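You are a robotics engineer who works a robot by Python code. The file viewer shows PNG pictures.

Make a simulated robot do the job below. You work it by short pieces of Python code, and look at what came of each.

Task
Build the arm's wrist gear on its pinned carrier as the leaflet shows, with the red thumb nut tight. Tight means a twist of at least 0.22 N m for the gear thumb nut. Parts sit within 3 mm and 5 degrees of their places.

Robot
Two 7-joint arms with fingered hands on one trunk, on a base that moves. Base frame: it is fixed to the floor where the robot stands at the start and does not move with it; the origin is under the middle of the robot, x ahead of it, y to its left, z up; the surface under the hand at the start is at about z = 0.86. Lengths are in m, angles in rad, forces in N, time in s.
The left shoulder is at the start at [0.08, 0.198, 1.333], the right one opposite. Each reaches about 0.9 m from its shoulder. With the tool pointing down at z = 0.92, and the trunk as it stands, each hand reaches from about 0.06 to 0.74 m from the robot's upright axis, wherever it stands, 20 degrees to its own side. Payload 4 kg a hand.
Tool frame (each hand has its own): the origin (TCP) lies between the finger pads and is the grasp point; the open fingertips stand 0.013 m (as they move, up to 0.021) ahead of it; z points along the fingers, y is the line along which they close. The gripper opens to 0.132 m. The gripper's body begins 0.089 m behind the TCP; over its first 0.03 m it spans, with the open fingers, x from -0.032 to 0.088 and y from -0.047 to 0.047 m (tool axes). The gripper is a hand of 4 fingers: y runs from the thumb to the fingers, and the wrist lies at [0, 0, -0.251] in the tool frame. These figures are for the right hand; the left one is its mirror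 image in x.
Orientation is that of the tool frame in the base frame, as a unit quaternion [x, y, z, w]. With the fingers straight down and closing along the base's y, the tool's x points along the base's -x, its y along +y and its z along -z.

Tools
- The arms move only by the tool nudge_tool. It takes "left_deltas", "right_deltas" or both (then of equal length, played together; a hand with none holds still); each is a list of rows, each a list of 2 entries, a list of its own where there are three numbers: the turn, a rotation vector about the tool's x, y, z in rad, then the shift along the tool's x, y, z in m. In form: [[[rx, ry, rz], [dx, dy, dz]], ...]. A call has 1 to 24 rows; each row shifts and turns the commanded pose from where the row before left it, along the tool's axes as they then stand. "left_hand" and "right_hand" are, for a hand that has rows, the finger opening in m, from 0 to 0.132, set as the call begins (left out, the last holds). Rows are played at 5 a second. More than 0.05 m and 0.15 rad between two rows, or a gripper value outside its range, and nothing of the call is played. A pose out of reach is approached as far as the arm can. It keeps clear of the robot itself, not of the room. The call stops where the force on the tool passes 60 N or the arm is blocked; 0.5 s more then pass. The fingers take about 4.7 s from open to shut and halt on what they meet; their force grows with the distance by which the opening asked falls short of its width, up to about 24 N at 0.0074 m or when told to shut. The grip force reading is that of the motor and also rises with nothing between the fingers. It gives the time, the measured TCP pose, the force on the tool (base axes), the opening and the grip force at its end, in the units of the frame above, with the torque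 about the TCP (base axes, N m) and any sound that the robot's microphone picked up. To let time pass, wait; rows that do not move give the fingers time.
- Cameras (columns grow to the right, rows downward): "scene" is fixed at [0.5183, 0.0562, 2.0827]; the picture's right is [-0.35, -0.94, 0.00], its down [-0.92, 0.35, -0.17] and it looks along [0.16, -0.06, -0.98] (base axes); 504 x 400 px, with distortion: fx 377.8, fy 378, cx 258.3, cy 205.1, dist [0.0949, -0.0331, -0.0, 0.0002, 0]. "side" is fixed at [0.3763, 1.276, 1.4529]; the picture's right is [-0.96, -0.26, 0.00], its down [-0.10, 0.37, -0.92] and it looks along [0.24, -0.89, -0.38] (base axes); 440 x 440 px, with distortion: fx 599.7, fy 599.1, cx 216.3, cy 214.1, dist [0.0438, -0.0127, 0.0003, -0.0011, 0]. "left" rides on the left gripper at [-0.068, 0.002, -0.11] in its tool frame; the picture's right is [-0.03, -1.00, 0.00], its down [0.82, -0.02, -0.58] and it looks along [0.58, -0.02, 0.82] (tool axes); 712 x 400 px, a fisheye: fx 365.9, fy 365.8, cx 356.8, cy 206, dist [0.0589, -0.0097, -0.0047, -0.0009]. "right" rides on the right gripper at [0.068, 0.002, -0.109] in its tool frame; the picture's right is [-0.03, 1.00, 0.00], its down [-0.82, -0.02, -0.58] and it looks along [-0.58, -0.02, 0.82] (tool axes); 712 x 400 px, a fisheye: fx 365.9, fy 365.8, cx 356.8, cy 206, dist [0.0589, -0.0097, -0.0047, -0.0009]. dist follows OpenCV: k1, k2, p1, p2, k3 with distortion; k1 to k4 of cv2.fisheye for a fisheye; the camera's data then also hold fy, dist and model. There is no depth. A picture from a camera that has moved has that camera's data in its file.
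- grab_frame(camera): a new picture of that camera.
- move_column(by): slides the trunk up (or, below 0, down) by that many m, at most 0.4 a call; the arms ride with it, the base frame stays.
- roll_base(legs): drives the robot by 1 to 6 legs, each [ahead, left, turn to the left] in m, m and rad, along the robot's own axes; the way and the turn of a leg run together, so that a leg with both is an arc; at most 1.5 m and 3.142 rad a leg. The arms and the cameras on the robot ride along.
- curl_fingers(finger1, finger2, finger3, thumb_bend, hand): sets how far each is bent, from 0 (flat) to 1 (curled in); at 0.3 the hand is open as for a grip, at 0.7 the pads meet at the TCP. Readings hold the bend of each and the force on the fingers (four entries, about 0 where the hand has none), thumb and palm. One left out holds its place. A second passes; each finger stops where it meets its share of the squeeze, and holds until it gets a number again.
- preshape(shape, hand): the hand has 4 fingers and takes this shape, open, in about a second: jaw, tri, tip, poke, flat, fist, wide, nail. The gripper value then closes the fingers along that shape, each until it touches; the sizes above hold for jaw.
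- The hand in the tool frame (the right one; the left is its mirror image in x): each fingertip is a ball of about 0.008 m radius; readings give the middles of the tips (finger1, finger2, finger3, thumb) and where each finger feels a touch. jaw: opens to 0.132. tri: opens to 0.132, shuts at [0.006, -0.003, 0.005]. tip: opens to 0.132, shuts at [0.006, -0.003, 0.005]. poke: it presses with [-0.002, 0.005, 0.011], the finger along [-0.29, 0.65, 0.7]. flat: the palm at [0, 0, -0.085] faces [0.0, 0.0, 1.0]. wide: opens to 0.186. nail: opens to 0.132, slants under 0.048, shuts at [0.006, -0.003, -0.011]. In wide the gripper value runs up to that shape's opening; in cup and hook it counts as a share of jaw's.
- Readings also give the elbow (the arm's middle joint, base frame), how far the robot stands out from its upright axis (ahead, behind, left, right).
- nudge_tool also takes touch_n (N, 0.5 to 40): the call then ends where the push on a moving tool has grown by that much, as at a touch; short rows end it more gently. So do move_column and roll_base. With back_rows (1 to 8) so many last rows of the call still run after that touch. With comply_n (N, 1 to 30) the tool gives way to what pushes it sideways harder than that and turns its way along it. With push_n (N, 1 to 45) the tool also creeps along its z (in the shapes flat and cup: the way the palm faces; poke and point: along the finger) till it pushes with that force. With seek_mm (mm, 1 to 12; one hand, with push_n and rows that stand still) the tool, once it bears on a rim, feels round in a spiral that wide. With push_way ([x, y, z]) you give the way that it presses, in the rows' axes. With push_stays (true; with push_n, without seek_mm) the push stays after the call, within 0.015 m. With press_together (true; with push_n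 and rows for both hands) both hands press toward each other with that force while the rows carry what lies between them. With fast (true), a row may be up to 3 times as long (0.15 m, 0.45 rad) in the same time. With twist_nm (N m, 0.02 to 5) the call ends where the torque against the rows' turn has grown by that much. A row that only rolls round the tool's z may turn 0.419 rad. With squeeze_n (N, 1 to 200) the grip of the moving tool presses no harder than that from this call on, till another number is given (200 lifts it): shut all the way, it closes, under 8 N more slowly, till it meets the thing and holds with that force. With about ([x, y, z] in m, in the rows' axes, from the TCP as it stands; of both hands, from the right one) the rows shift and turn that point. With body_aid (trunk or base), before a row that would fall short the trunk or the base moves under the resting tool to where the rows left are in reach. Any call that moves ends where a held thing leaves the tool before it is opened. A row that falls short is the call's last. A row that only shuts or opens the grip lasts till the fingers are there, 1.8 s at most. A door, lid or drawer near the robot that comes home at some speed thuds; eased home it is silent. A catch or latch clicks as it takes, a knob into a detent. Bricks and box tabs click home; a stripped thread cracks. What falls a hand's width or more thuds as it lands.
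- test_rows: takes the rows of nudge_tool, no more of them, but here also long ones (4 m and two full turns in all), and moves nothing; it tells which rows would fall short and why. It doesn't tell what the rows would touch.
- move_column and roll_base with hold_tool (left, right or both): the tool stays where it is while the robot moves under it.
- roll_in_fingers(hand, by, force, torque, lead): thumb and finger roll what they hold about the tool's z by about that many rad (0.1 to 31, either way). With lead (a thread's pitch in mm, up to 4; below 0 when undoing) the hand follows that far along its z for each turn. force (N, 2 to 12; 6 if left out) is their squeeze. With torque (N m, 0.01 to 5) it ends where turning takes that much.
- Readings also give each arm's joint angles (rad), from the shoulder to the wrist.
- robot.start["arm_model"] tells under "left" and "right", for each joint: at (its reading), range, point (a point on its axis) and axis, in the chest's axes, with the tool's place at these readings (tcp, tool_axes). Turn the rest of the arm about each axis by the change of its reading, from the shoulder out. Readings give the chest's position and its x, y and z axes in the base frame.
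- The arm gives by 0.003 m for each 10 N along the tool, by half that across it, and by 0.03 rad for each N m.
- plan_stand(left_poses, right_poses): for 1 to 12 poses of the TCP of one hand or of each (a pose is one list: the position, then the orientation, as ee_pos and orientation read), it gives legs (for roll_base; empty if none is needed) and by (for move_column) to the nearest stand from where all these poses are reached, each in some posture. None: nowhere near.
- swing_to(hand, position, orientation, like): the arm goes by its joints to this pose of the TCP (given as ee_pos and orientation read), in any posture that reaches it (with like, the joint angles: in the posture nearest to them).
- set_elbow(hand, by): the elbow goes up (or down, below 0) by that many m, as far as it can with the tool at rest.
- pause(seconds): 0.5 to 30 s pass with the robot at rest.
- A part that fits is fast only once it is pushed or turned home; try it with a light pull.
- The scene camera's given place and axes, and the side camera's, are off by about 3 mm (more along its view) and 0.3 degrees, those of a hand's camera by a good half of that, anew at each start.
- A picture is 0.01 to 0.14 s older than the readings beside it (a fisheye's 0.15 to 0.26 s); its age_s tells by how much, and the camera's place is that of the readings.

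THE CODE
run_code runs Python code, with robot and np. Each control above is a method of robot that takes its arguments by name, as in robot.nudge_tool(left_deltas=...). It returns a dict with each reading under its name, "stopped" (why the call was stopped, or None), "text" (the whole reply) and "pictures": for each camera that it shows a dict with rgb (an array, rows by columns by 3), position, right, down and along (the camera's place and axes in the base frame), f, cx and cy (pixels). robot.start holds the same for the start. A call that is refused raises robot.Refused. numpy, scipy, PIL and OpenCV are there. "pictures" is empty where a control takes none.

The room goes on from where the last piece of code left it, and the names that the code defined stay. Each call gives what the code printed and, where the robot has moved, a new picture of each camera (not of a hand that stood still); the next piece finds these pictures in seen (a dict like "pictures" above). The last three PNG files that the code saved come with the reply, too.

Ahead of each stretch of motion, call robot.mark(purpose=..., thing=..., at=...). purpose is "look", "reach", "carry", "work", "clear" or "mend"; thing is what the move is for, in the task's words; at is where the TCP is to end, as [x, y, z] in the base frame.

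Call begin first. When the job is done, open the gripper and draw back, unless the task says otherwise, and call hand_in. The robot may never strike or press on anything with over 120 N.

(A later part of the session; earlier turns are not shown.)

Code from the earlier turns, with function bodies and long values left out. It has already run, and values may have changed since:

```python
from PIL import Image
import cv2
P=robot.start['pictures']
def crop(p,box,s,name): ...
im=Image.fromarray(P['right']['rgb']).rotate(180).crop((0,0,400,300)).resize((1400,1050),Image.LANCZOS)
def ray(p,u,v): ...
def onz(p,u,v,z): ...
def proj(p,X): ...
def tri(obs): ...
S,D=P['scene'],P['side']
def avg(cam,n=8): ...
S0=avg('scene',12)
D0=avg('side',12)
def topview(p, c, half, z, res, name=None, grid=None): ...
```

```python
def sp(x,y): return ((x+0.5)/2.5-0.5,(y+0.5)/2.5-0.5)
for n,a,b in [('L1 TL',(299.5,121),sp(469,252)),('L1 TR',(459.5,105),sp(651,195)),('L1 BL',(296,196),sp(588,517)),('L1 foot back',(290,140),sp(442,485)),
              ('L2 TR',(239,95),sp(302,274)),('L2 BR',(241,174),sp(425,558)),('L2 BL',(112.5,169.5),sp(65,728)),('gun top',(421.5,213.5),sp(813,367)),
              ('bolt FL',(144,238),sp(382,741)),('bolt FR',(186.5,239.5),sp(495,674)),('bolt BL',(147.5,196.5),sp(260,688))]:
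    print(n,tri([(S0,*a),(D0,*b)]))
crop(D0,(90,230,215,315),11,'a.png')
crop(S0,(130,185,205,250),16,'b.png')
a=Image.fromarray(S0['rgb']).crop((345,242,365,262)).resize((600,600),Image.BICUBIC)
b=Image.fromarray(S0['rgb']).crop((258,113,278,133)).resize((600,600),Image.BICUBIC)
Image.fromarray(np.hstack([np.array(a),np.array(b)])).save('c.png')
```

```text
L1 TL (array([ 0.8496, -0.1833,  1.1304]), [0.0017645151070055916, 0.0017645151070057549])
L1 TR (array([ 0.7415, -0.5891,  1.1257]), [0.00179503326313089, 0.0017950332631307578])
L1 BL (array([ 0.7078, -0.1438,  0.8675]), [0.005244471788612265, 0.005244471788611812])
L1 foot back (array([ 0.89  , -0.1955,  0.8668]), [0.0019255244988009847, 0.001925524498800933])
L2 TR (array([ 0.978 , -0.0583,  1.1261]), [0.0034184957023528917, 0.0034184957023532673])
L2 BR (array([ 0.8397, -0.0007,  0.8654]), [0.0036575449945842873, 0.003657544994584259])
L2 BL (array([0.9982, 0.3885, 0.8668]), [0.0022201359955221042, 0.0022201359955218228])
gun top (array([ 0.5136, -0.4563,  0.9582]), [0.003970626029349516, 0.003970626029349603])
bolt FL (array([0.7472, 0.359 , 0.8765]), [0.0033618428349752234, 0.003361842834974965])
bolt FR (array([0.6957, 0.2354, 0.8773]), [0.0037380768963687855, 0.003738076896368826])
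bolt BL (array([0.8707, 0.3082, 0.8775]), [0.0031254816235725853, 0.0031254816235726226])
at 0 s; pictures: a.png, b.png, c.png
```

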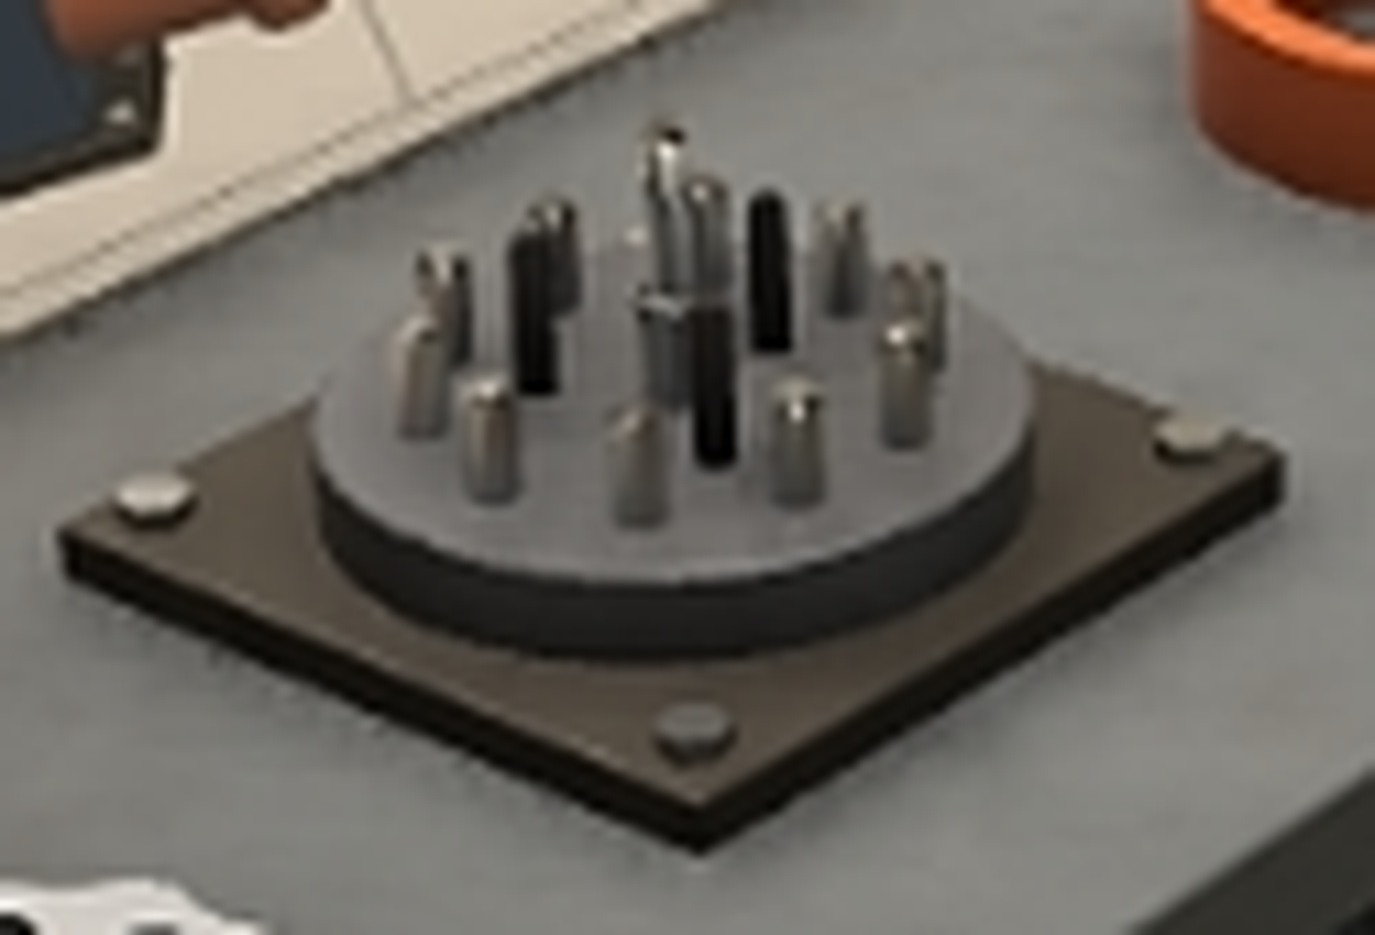

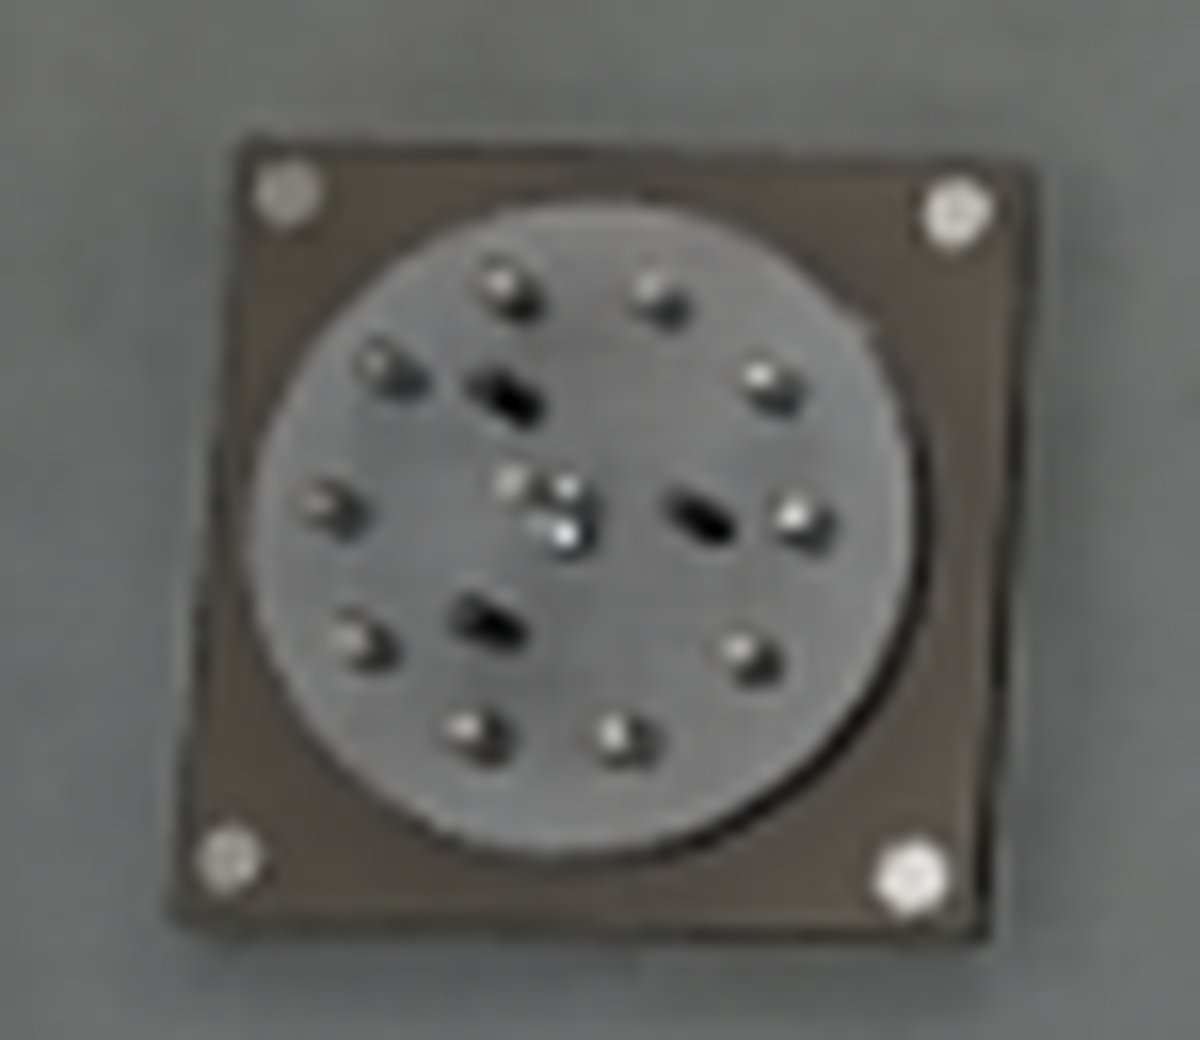

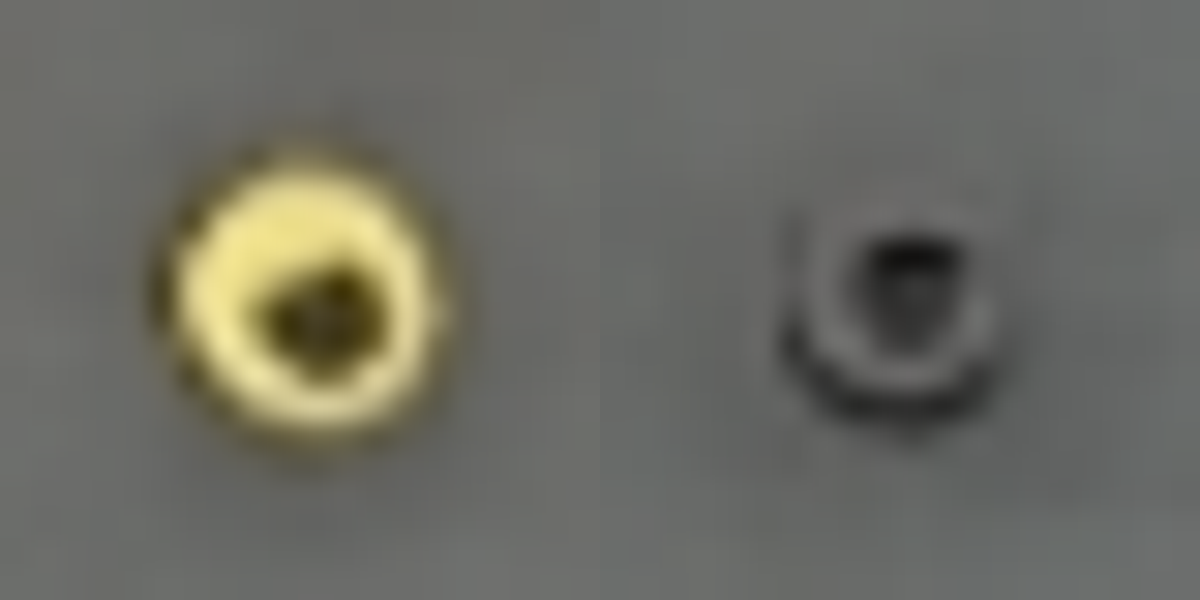

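```python
from scipy.spatial.transform import Rotation as Rot, Slerp
from scipy.optimize import least_squares
from scipy.ndimage import gaussian_filter1d, map_coordinates
rad=np.radians; deg=np.degrees
R0=Rot.from_quat([0,1,0,0])
def ori(yaw,tilt=0):  # degrees; yaw 0 = start orientation; tilt swings the fingers toward the yaw direction
    return Rot.from_euler('z',rad(yaw))*Rot.from_euler('y',-rad(tilt))*R0
ST={k:v for k,v in robot.start.items() if k not in('pictures','arm_model')}
def upd(r):
    ST.update({k:v for k,v in r.items() if k!='pictures'}); return r
def pose(h): return np.array(ST[h+'_ee_pos'],float),Rot.from_quat(ST[h+'_orientation'])
def yawof(R):
    x=-R.as_matrix()[:,0]; return deg(np.arctan2(x[1],x[0]))
def path(h,wps,step=0.042,rstep=0.135,n=None,start=None,smooth=0.06,ease=True):
    p0,Rq=start if start else pose(h)
    ps=[p0]+[np.array(w[0],float) for w in wps]; Rs=[Rq]+[w[1] for w in wps]
    L=[max(np.linalg.norm(ps[i+1]-ps[i])/step,(Rs[i].inv()*Rs[i+1]).magnitude()/rstep,1e-3) for i in range(len(wps))]
    s=np.r_[0,np.cumsum(L)]; N=400; u=np.linspace(0,s[-1],N+1)
    Pp=np.array([np.interp(u,s,[p[k] for p in ps]) for k in range(3)]).T
    if len(wps)>1 and smooth:
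        ext=np.vstack([2*Pp[0]-Pp[:0:-1],Pp,2*Pp[-1]-Pp[-2::-1]])
        Pp=gaussian_filter1d(ext,smooth*N,axis=0)[N:2*N+1]
    if n is None: n=int(np.ceil(s[-1]+(1.0 if ease and s[-1]>1 else 0)))
    w=np.ones(n)
    if ease and n>2: w[0]=w[-1]=0.5
    f=np.clip(np.r_[0,np.cumsum(w)]/w.sum(),0,1)
    sl=Slerp(s,Rot.concatenate(Rs))
    Pk=np.array([np.interp(f*s[-1],u,Pp[:,k]) for k in range(3)]).T; Rk=sl(f*s[-1])
    return [[(Rk[i].inv()*Rk[i+1]).as_rotvec().tolist(),Rk[i].inv().apply(Pk[i+1]-Pk[i]).tolist()] for i in range(n)]
def show(h,r=None):
    p,Rq=pose(h)
    print(h,'t',ST['t'],'pos',p,'yaw %.2f'%yawof(Rq),'z',Rq.as_matrix()[:,2],'F',ST[h+'_ft_force'],'T',ST[h+'_ft_torque'],'w',ST[h+'_width'],'grip',ST[h+'_grip_force'],'ff',ST[h+'_finger forces'],'stop',ST['stopped'])
    print('  tips',ST[h+'_fingertips'],'q',ST[h+'_joint angles'])
    if r is not None:
        ex={k:v for k,v in r.items() if k not in robot.start}
        if ex: print('  ',ex)
def go(h,wps,hand=None,pk={},**kw):
    rows=path(h,wps,**pk); a={h+'_deltas':rows}
    if hand is not None: a[h+'_hand']=hand
    r=upd(robot.nudge_tool(**a,**kw)); show(h,r); return r
def PZ(p,R): return list(map(float,p))+R.as_quat().tolist()
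rp=[PZ([0.972,-0.147,0.87],ori(-20)),PZ([0.972,-0.147,0.98],ori(-20)),PZ([0.786,0.274,0.89],ori(-112)),PZ([0.786,0.274,0.99],ori(-112)),PZ([0.58,-0.115,0.87],ori(0)),PZ([0.58,-0.115,0.96],ori(0)),PZ([0.688,0.042,0.96],ori(0))]
lp=[PZ([0.82,0.462,0.87],ori(120)),PZ([0.786,0.274,0.99],ori(120)),PZ([0.893,0.417,0.87],ori(120))]
print(robot.plan_stand(left_poses=lp,right_poses=rp)['text'])
rows=path('right',[([0.565,-0.555,1.045],ori(-4,5)),([0.55,-0.38,1.075],ori(-14,20))])
print(len(rows),robot.test_rows(right_deltas=rows)['text'])
AM=robot.start['arm_model']
def fk(h,q):
    m=AM[h]; Rr=np.eye(3); t=np.zeros(3); pts=[]
    for i in range(7):
        a=np.array(m['axis'][i]);a=a/np.linalg.norm(a); c=np.array(m['point'][i]); pts.append(Rr@c+t)
        Ri=Rot.from_rotvec(a*(q[i]-m['at'][i])).as_matrix()
        t=t+Rr@(c-Ri@c); Rr=Rr@Ri
    return Rr@np.array(m['tcp'])+t,Rr@np.array(m['tool_axes']).T,np.array(pts)
def ik(h,p,Rq,stand,q0=None,zc=1.333):
    Rb=Rot.from_euler('z',stand[2]); pl=Rb.inv().apply(np.array(p)-[stand[0],stand[1],zc]); Rl=(Rb.inv()*Rq).as_matrix()
    lo,hi=np.array(AM[h]['range']).T; best=None
    for j7 in (-2,0,2):
        q=np.array(q0 if q0 is not None else AM[h]['at']);q[6]=j7;q=np.clip(q,lo+1e-3,hi-1e-3)
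        def f(x):
            a,b,_=fk(h,x); return np.r_[a-pl,0.2*Rot.from_matrix(b.T@Rl).as_rotvec(),1e-4*(x-q)]
        s=least_squares(f,q,bounds=(lo,hi))
        e=np.linalg.norm(s.fun[:6])
        if best is None or e<best[0]-1e-4: best=(e,s.x)
    return best
for stand in [(0.35,0.24,0),(0.34,0.27,0.1)]:
    print(stand)
    for p in rp: print('R',p[:3],*ik('right',p[:3],Rot.from_quat(p[3:]),stand))
    for p in lp: print('L',p[:3],*ik('left',p[:3],Rot.from_quat(p[3:]),stand))
```

```text
legs: None
by: None
7 every row is in reach
right fingertips at the last pose, as now bent (base frame): [[0.551, -0.303, 1.066], [0.584, -0.311, 1.079], [0.548, -0.455, 1.079], [0.516, -0.447, 1.066]]
(0.35, 0.24, 0)
R [0.972, -0.147, 0.87] 8.73346156110901e-08 [ 0.3374  0.8766 -0.1288  0.9163  0.6894 -2.0499 -0.8703]
R [0.972, -0.147, 0.98] 1.5142740086413758e-07 [ 0.3375  0.7276  0.3641  0.8177  0.958  -2.4645 -0.6017]
R [0.786, 0.274, 0.89] 3.1210605476536096e-07 [-0.5707 -0.2103  1.1454  0.8914  0.8483 -2.3077  1.8012]
R [0.786, 0.274, 0.99] 3.5195363059225577e-07 [-0.5702 -0.278   1.6581  0.5224  0.9474 -2.4481  1.8999]
R [0.58, -0.115, 0.87] 1.9742829640926716e-07 [ 0.8066 -0.5995  0.5228  2.083   1.138  -2.6881 -1.2392]
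R [0.58, -0.115, 0.96] 2.896718958180435e-07 [ 0.8064 -1.0957  1.3759  1.7584  1.2257 -2.7865 -1.1513]
R [0.688, 0.042, 0.96] 3.237792106692202e-07 [ 0.0079 -0.998   1.4885  1.5271  1.1675 -2.7195 -0.4121]
L [0.82, 0.462, 0.87] 1.6840954508068698e-07 [ 0.0585 -0.2384  0.9001  1.2271  2.2129  2.4237 -0.4628]
L [0.786, 0.274, 0.99] 1.275463113054888e-07 [-0.4317 -0.3475  1.4373  0.9685  1.8443  2.8623 -0.342 ]
L [0.893, 0.417, 0.87] 1.917258413528864e-07 [-0.0473  0.0752  0.7605  0.9858  2.2984  2.3015 -0.2715]
(0.34, 0.27, 0.1)
R [0.972, -0.147, 0.87] 7.244293792705038e-08 [ 0.5054  0.9132 -0.1455  0.8716  0.6689 -2.013  -0.9585]
R [0.972, -0.147, 0.98] 1.4128652886892946e-07 [ 0.5055  0.7796  0.2861  0.838   0.9491 -2.4532 -0.6783]
R [0.786, 0.274, 0.89] 3.1817377632872537e-07 [-0.4012 -0.3416  1.202   0.9836  0.8696 -2.3394  1.7532]
R [0.786, 0.274, 0.99] 4.0841322404302497e-07 [-0.4007 -0.4205  1.6581  0.7189  1.0356 -2.5623  1.9188]
R [0.58, -0.115, 0.87] 1.9892659473940796e-07 [ 1.0441 -0.5318  0.5465  2.0029  1.1649 -2.7195 -1.3494]
R [0.58, -0.115, 0.96] 2.881153299654218e-07 [ 1.0437 -1.006   1.4046  1.6485  1.2522 -2.8159 -1.2618]
R [0.688, 0.042, 0.96] 3.175993425386344e-07 [ 0.2608 -1.0114  1.4704  1.5637  1.1811 -2.7354 -0.5512]
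L [0.82, 0.462, 0.87] 1.7755851615365352e-07 [-0.1326 -0.1041  0.8285  1.1486  2.2346  2.3941 -0.3502]
L [0.786, 0.274, 0.99] 1.4252969532838575e-07 [-0.579  -0.096   1.2409  0.9134  1.8447  2.8623 -0.2945]
L [0.893, 0.417, 0.87] 2.3149739177250182e-07 [-0.2181  0.2347  0.6655  0.8756  2.3488  2.2243 -0.1505]
at 0 s; pictures: scene, side
```

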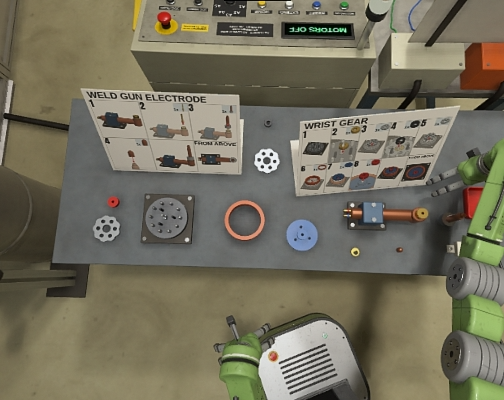

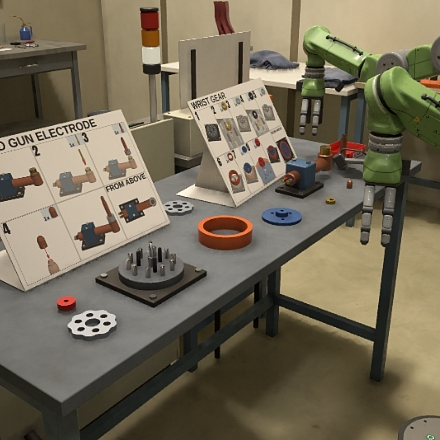

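```python
robot.mark(purpose='reach',thing='brass cam (passing the leaflet)',at=[0.55,-0.38,1.075])
r=go('right',[([0.565,-0.555,1.045],ori(-4,5)),([0.55,-0.38,1.075],ori(-14,20))])
print(r['text'])
def snap(h,n=6):
    p=avg(h,n); p['tcp'],p['R']=pose(h); p['tips']=np.array(ST[h+'_fingertips']); p['h']=h; return p
H1=snap('right',10)
Image.fromarray(H1['rgb']).rotate(180).crop((130,0,590,330)).resize((1380,990),Image.LANCZOS).save('a.png')
```

```text
right t 2.9 pos [ 0.5488 -0.3774  1.078 ] yaw -13.92 z [ 0.3373 -0.0808 -0.9379] F [-0.6, -0.2, -0.4] T [0.0, 0.02, -0.02] w 0.1321 grip 0.0 ff [0.0, 0.1, 0.1, 0.1, 0.0, 0.1] stop None
  tips [[0.0176, 0.0747, 0.0049], [-0.0178, 0.074, 0.0046], [-0.0178, -0.0738, 0.0052], [0.018, -0.0742, 0.0052]] q [0.393, 0.11, 0.934, 1.363, 1.333, -2.838, -0.408]
   {"right joints allow a turn about the tool's z of": [3.84, -2.618]}
t: 2.9
left_ee_pos: [0.3544, 0.1602, 0.986]
left_orientation: [0.0, 1.0, 0.001, -0.001]
left_ft_force: [0.1, 0.8, -0.1]
left_ft_torque: [0.02, 0.05, -0.01]
left_width: 0.1318
left_grip_force: 0.0
left_shape: jaw
left_bend: [0.3, 0.3, 0.3, 0.3]
left_finger forces: [0.0, 0.2, 0.0, 0.1, 0.1, 0.0]
left_fingertips: [[-0.0177, 0.0736, 0.0049], [0.0177, 0.074, 0.0042], [0.0181, -0.0736, 0.005], [-0.018, -0.0735, 0.0056]]
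left_joint angles: [-0.134, -1.018, 1.662, 1.4, 1.906, 2.796, -2.672]
left_elbow: [0.0677, 0.1973, 1.1312]
right_ee_pos: [0.5488, -0.3774, 1.078]
right_orientation: [0.119, 0.977, -0.02, 0.175]
right_ft_force: [-0.6, -0.2, -0.4]
right_ft_torque: [0.0, 0.02, -0.02]
right_width: 0.1321
right_grip_force: 0.0
right_shape: jaw
right_bend: [0.3, 0.3, 0.3, 0.3]
right_finger forces: [0.0, 0.1, 0.1, 0.1, 0.0, 0.1]
right_fingertips: [[0.0176, 0.0747, 0.0049], [-0.0178, 0.074, 0.0046], [-0.0178, -0.0738, 0.0052], [0.018, -0.0742, 0.0052]]
right_joint angles: [0.393, 0.11, 0.934, 1.363, 1.333, -2.838, -0.408]
right_elbow: [0.2491, -0.264, 1.1133]
right joints allow a turn about the tool's z of: [3.84, -2.618]
trunk travel left (down, up): [-0.742, 0.098]
robot x, y, heading: [0.0001, 0.0013, -0.005]
stands out: [0.596, 0.275, 0.275, 0.464]
chest position: [0.0023, -0.0016, 1.333]
chest axes: [[1.0, 0.0, -0.0016], [0.0, 1.0, 0.0005], [0.0016, -0.0005, 1.0]]
at 3 s; pictures: scene, right, side, a.png
```

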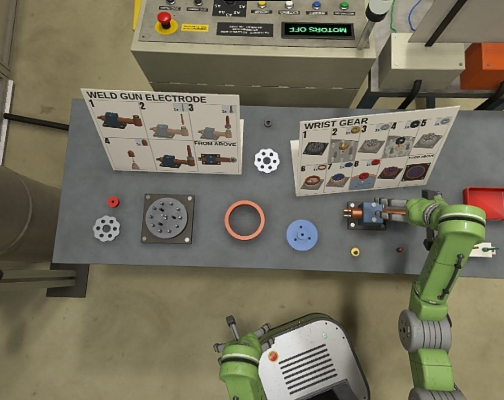

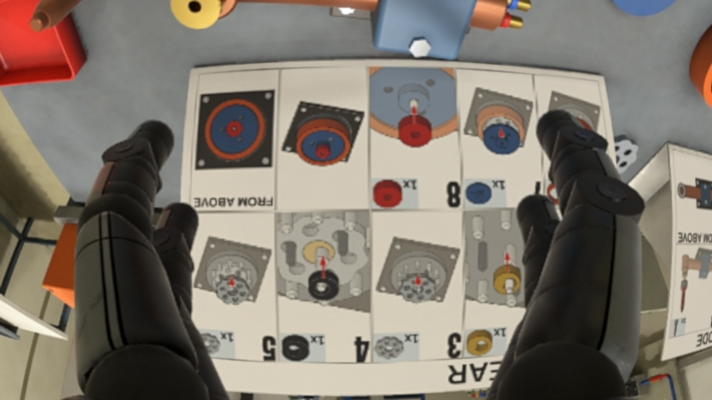

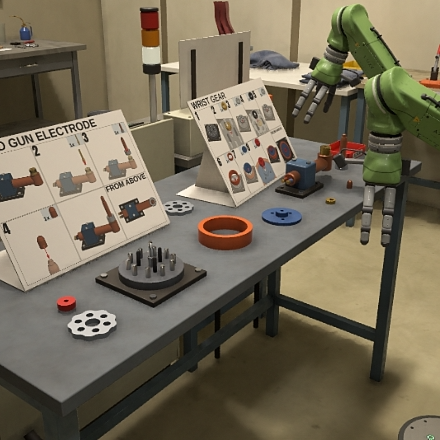

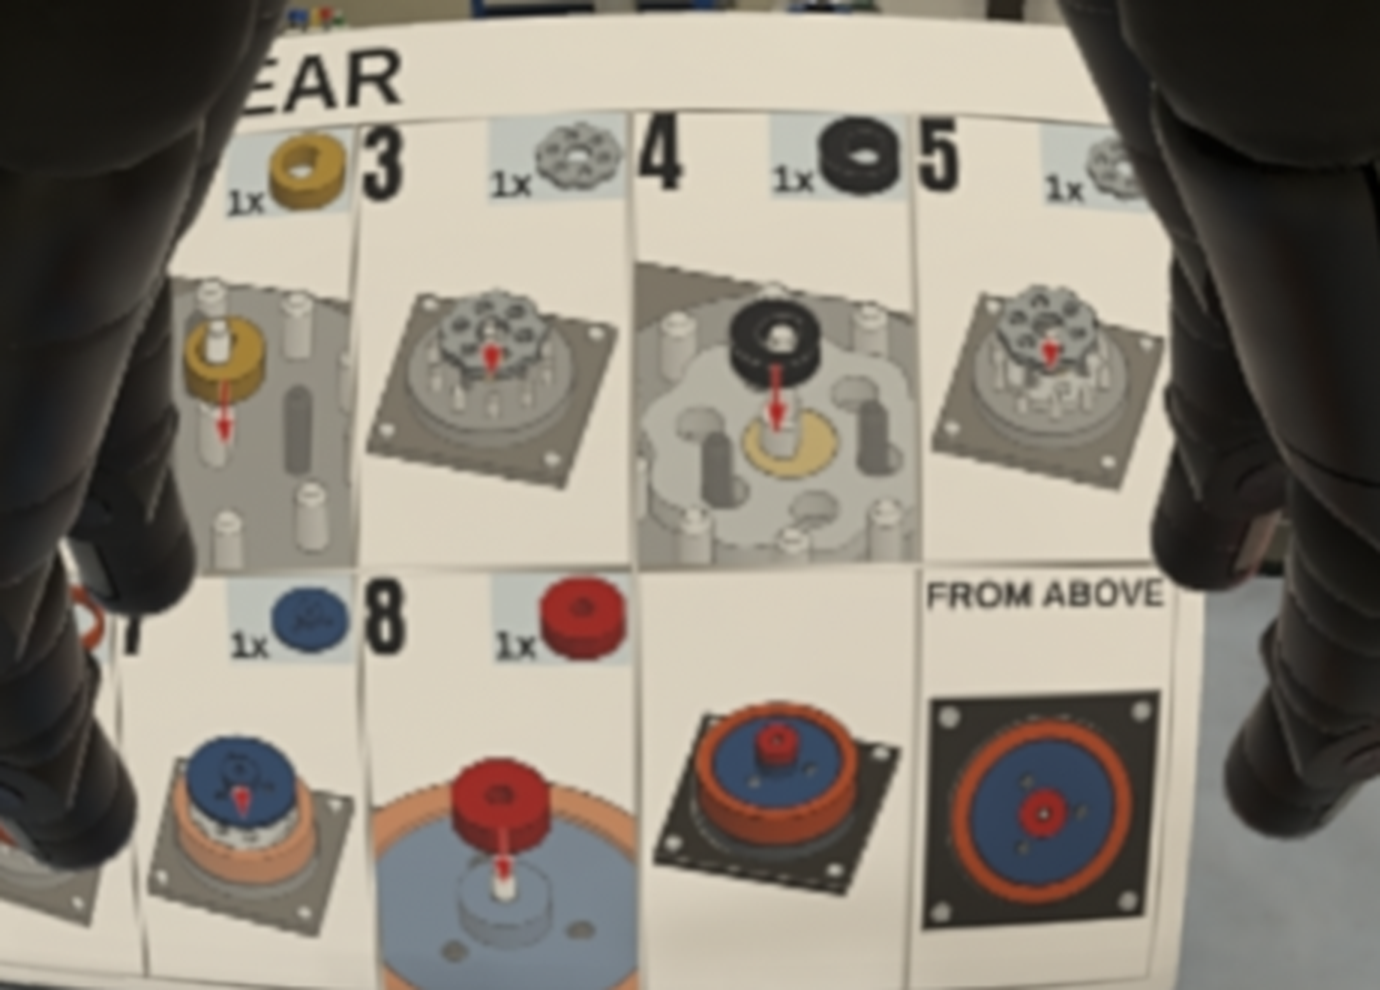

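```python
import re,json
def lasttips(h,rows):
    t=robot.test_rows(**{h+'_deltas':rows})['text']; return np.array(json.loads(t[t.index('[[',t.index('fingertips')):].split('\n')[0])),t
p,Rq=pose('right'); tm=np.mean(ST['right_fingertips'],0)
a,_=lasttips('right',[[[0,0,0],[0,0,0]]]); print(a.mean(0),p+Rq.apply(tm))
a,t=lasttips('right',[[[0,0,1.0],[0.05,0,0]]]); R1=Rq*Rot.from_rotvec([0,0,1.0])
print(a.mean(0),'before',p+Rq.apply([0.05,0,0])+R1.apply(tm),'after',p+R1.apply([0.05,0,0])+R1.apply(tm))
for Hh,(pp,RR) in [(H1,(H1['tcp'],H1['R'])),(P['right'],(np.array(robot.start['right_ee_pos']),Rot.from_quat(robot.start['right_orientation'])))]:
    print(RR.inv().apply(Hh['position']-pp),RR.inv().apply(Hh['right']),RR.inv().apply(Hh['down']),RR.inv().apply(Hh['along']))
print(repr(ST['right_orientation']),repr(ST['right_ee_pos']))
```

```text
[ 0.5497 -0.379   1.0725] [ 0.5505 -0.3776  1.0733]
[ 0.5045 -0.3678  1.0555] before [ 0.5051 -0.3665  1.056 ] after [ 0.5361 -0.3308  1.0641]
[ 0.068   0.0033 -0.1091] [-0.027   0.9997  0.001 ] [-0.8161 -0.0215 -0.5776] [-0.5773 -0.0164  0.8163]
[ 0.0682  0.002  -0.111 ] [-0.0261  0.9997  0.0002] [-0.8145 -0.021  -0.5797] [-0.5795 -0.0153  0.8148]
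[0.119, 0.977, -0.02, 0.175] [0.5488, -0.3774, 1.078]
at 3 s; pictures: scene, side
```

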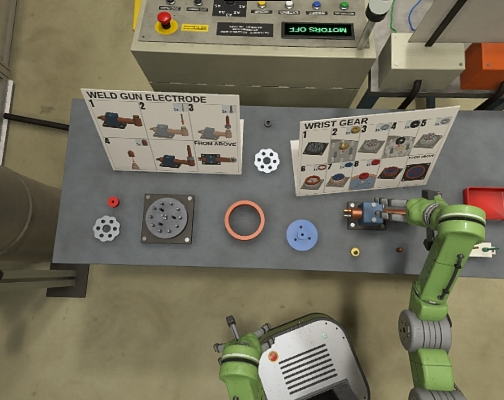

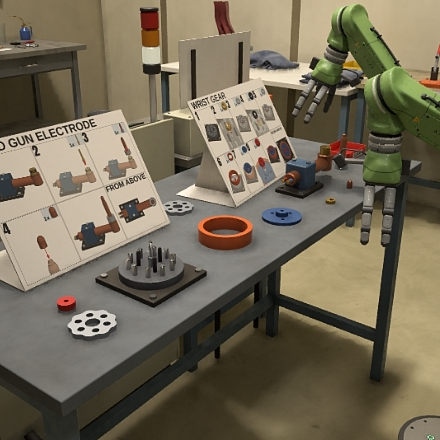

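```python
def cmdpos(h):
    a,_=lasttips(h,[[[0,0,0],[0,0,0]]]); p,Rq=pose(h)
    return (a-Rq.apply(np.array(ST[h+'_fingertips']))).mean(0)
def gabs(h,wps,hand=None,pk={},**kw):
    return go(h,wps,hand,dict(start=(cmdpos(h),pose(h)[1]),**pk),**kw)
robot.mark(purpose='reach',thing='brass cam',at=[0.48,-0.252,0.93])
r=upd(robot.preshape(shape='tip',hand='right')); show('right',r); print(ST['right_bend'])
r=gabs('right',[([0.49,-0.265,1.02],ori(6,4)),([0.48,-0.252,0.93],ori(9))],hand=0.05)
print(ST['right_bend'])
H2=snap('right')
```

```text
right t 3.8 pos [ 0.549  -0.3775  1.0781] yaw -13.92 z [ 0.3373 -0.0808 -0.9379] F [0.9, 0.2, -0.2] T [-0.02, 0.0, -0.01] w 0.1321 grip 0.1 ff [0.1, 0.0, 0.0, 0.0, 0.1, 0.0] stop None
  tips [[0.0176, 0.0747, 0.0049], [-0.0178, 0.074, 0.0046], [-0.0178, -0.0738, 0.0052], [0.018, -0.0742, 0.0052]] q [0.393, 0.112, 0.934, 1.363, 1.333, -2.838, -0.408]
[0.3, 0.3, 0.3, 0.3]
right t 6.1 pos [ 0.4814 -0.2526  0.9291] yaw 8.95 z [-0.0018 -0.0021 -1.    ] F [-0.2, 0.7, 0.3] T [0.01, -0.04, -0.02] w 0.0486 grip 0.0 ff [0.1, 0.0, 0.1, 0.0, 0.0, 0.0] stop None
  tips [[0.018, 0.0322, 0.0047], [-0.0184, 0.0319, 0.0055], [-0.0181, -0.0321, 0.0047], [0.0178, -0.0329, 0.0047]] q [0.134, -0.222, 1.063, 1.175, 1.152, -2.709, -0.707]
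   {"right joints allow a turn about the tool's z of": [4.014, -2.443]}
[0.55, 0.55, 0.55, 0.55]
at 6 s; pictures: scene, right, side
```

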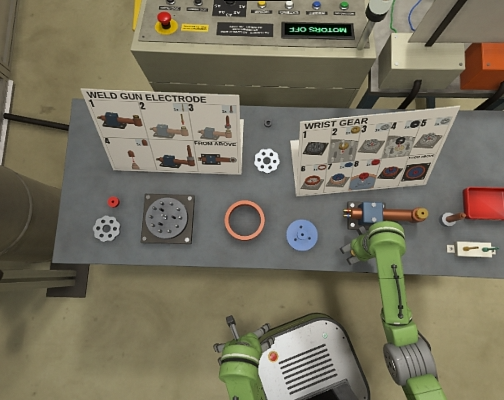

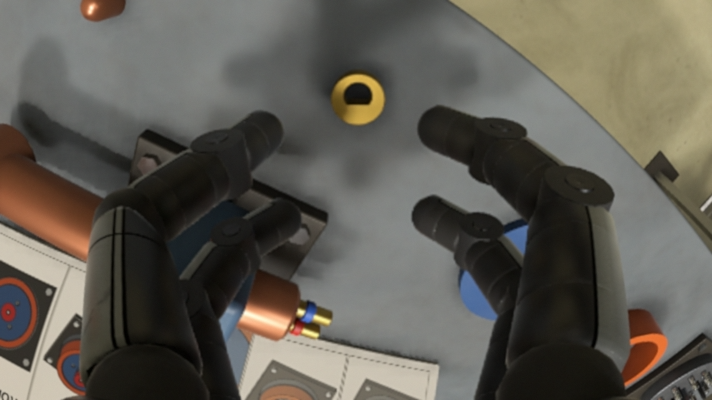

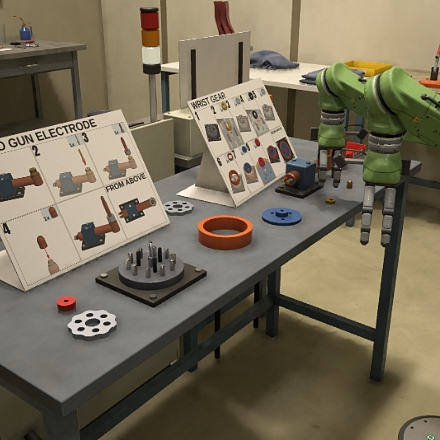

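```python
CT={'right':dict(position=np.array([0.068,0.002,-0.109]),right=np.array([-0.0265,0.9997,0.0005]),down=np.array([-0.8153,-0.0212,-0.5787]),along=np.array([-0.5784,-0.0158,0.8156]))}
def toolcam(p):
    q=dict(p); q.update(CT[p['h']]); return q
T2=toolcam(H2)
def onx(p,u,v,x):
    o,d=ray(p,u,v); return o+d*(x-o[0])/d[0]
for uv in [(218,143),(502,127),(580,184)]: print(onx(T2,*uv,0.028))
def overlay(p,curves,box,s,name,gain=1.0):
    im=np.array(Image.fromarray(np.clip(255*(p['rgb']/255.)**(1/gain),0,255).astype(np.uint8)).crop(box).resize((int((box[2]-box[0])*s),int((box[3]-box[1])*s)),Image.BICUBIC))
    cols=[(0,255,0),(255,0,255),(0,255,255),(255,60,0),(255,255,0)]
    for i,c in enumerate(curves):
        for u,v in proj(p,c): cv2.circle(im,(int(round(((u-box[0]+0.5)*s-0.5)*8)),int(round(((v-box[1]+0.5)*s-0.5)*8))),8,cols[i%5],-1,cv2.LINE_AA,3)
    if name: Image.fromarray(im).save(name)
    return im
def circ(c,r,n=48,R=None):
    a=np.linspace(0,2*np.pi,n,endpoint=False); X=np.c_[r*np.cos(a),r*np.sin(a),0*a]
    return np.array(c)+(R.apply(X) if R is not None else X)
def ball(p,c,r,n=36):
    d=np.array(c)-p['position']; d/=np.linalg.norm(d); return circ(c,r,n,Rot.align_vectors([d],[[0,0,1]])[0])
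overlay(T2,[ball(T2,c,0.008) for c in H2['tips']],(180,60,540,270),4,'a.png',1.8)
for z in (0.866,0.87,0.874): print(z,onz(H2,358,99,z),onz(H2,332,99,z),onz(H2,384.5,99,z),onz(S0,354.7,251.3,z))
topview(H2,onz(H2,358,99,0.87),0.02,0.87,0.00005,'b.png',0.005)
crop(H2,(630,330,712,400),10,'c.png')
```

```text
[ 0.028  -0.0371 -0.0214]
[ 0.028   0.0427 -0.0148]
[ 0.028   0.0513 -0.0459]
0.866 [ 0.4711 -0.2528  0.866 ] [ 0.4727 -0.2656  0.866 ] [ 0.4692 -0.2399  0.866 ] [ 0.4709 -0.2532  0.866 ]
0.87 [ 0.4697 -0.253   0.87  ] [ 0.4713 -0.2654  0.87  ] [ 0.468  -0.2404  0.87  ] [ 0.471  -0.2522  0.87  ]
0.874 [ 0.4684 -0.2532  0.874 ] [ 0.47   -0.2653  0.874 ] [ 0.4667 -0.2409  0.874 ] [ 0.4712 -0.2512  0.874 ]
at 6 s; pictures: a.png, b.png, c.png
```

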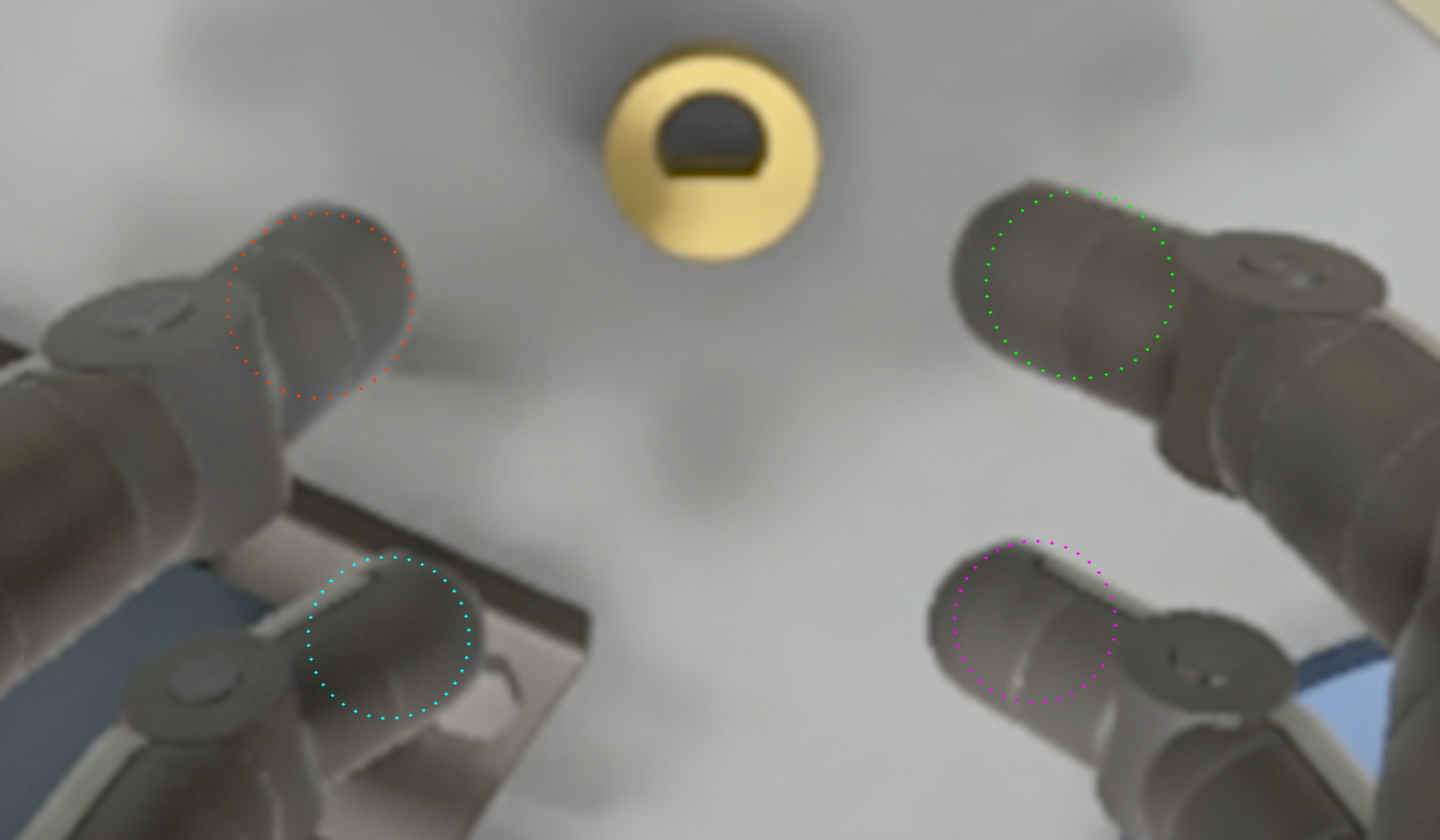

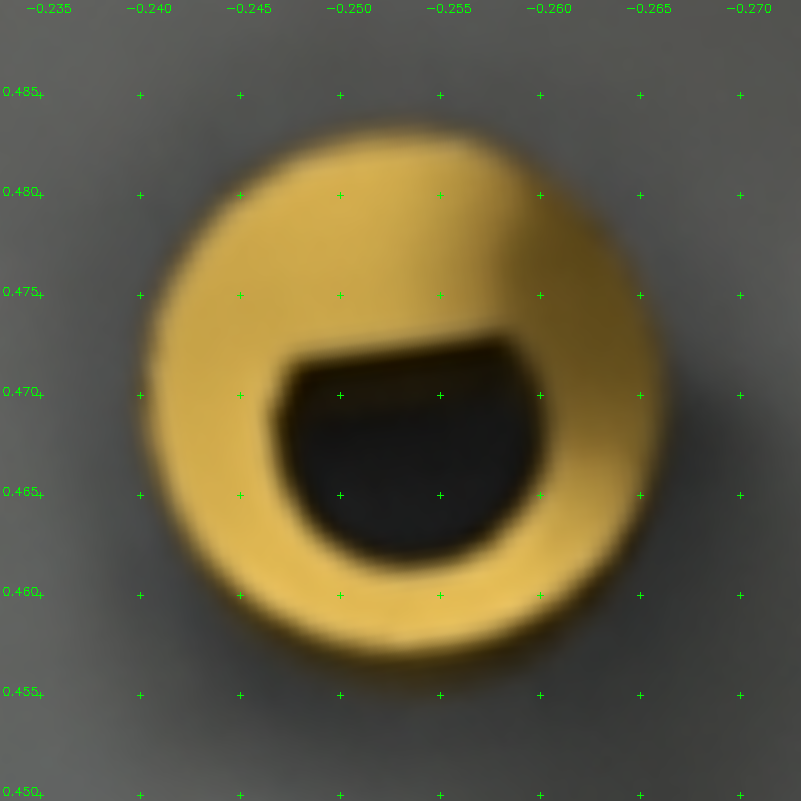

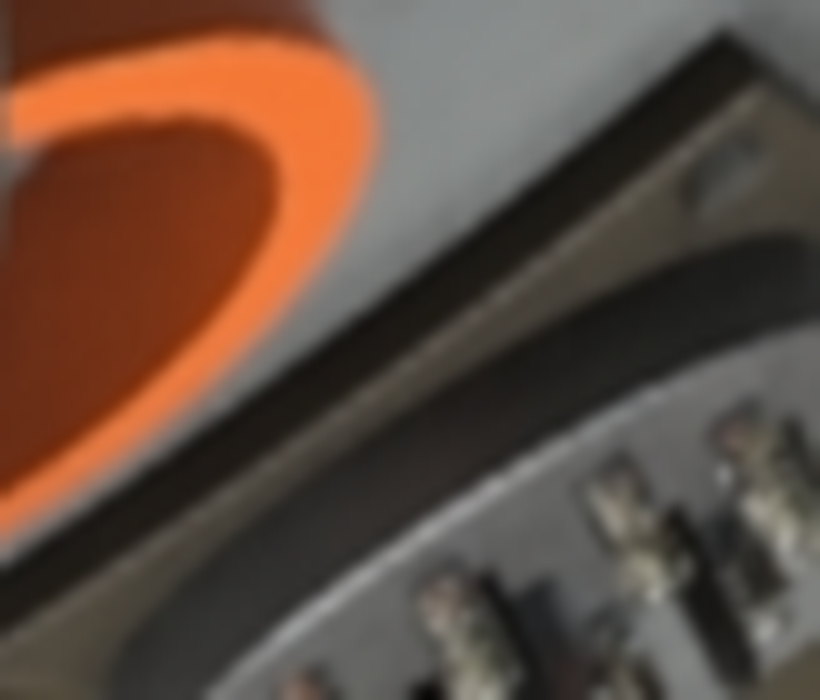

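```python
a,_=lasttips('right',[[[0,0,0],[0,0,0]]]); p,Rq=pose('right'); print(Rq.inv().apply(a-p))
T1=toolcam(H1)
i1=overlay(T1,[ball(T1,c,0.008) for c in H1['tips']],(100,100,240,260),5,None,1.8)
i2=overlay(T1,[ball(T1,c,0.008) for c in H1['tips']],(480,100,620,260),5,None,1.8)
Image.fromarray(np.hstack([i1,i2])).save('a.png')
Dn=avg('side',8)
overlay(Dn,[ball(Dn,c,0.008,12) for c in a],(290,110,380,220),9,'b.png')
```

```text
[[ 0.0195  0.033   0.0041]
 [-0.0168  0.0324  0.004 ]
 [-0.0169 -0.0314  0.0041]
 [ 0.0196 -0.0317  0.0042]]
at 6 s; pictures: scene, side, a.png, b.png
```

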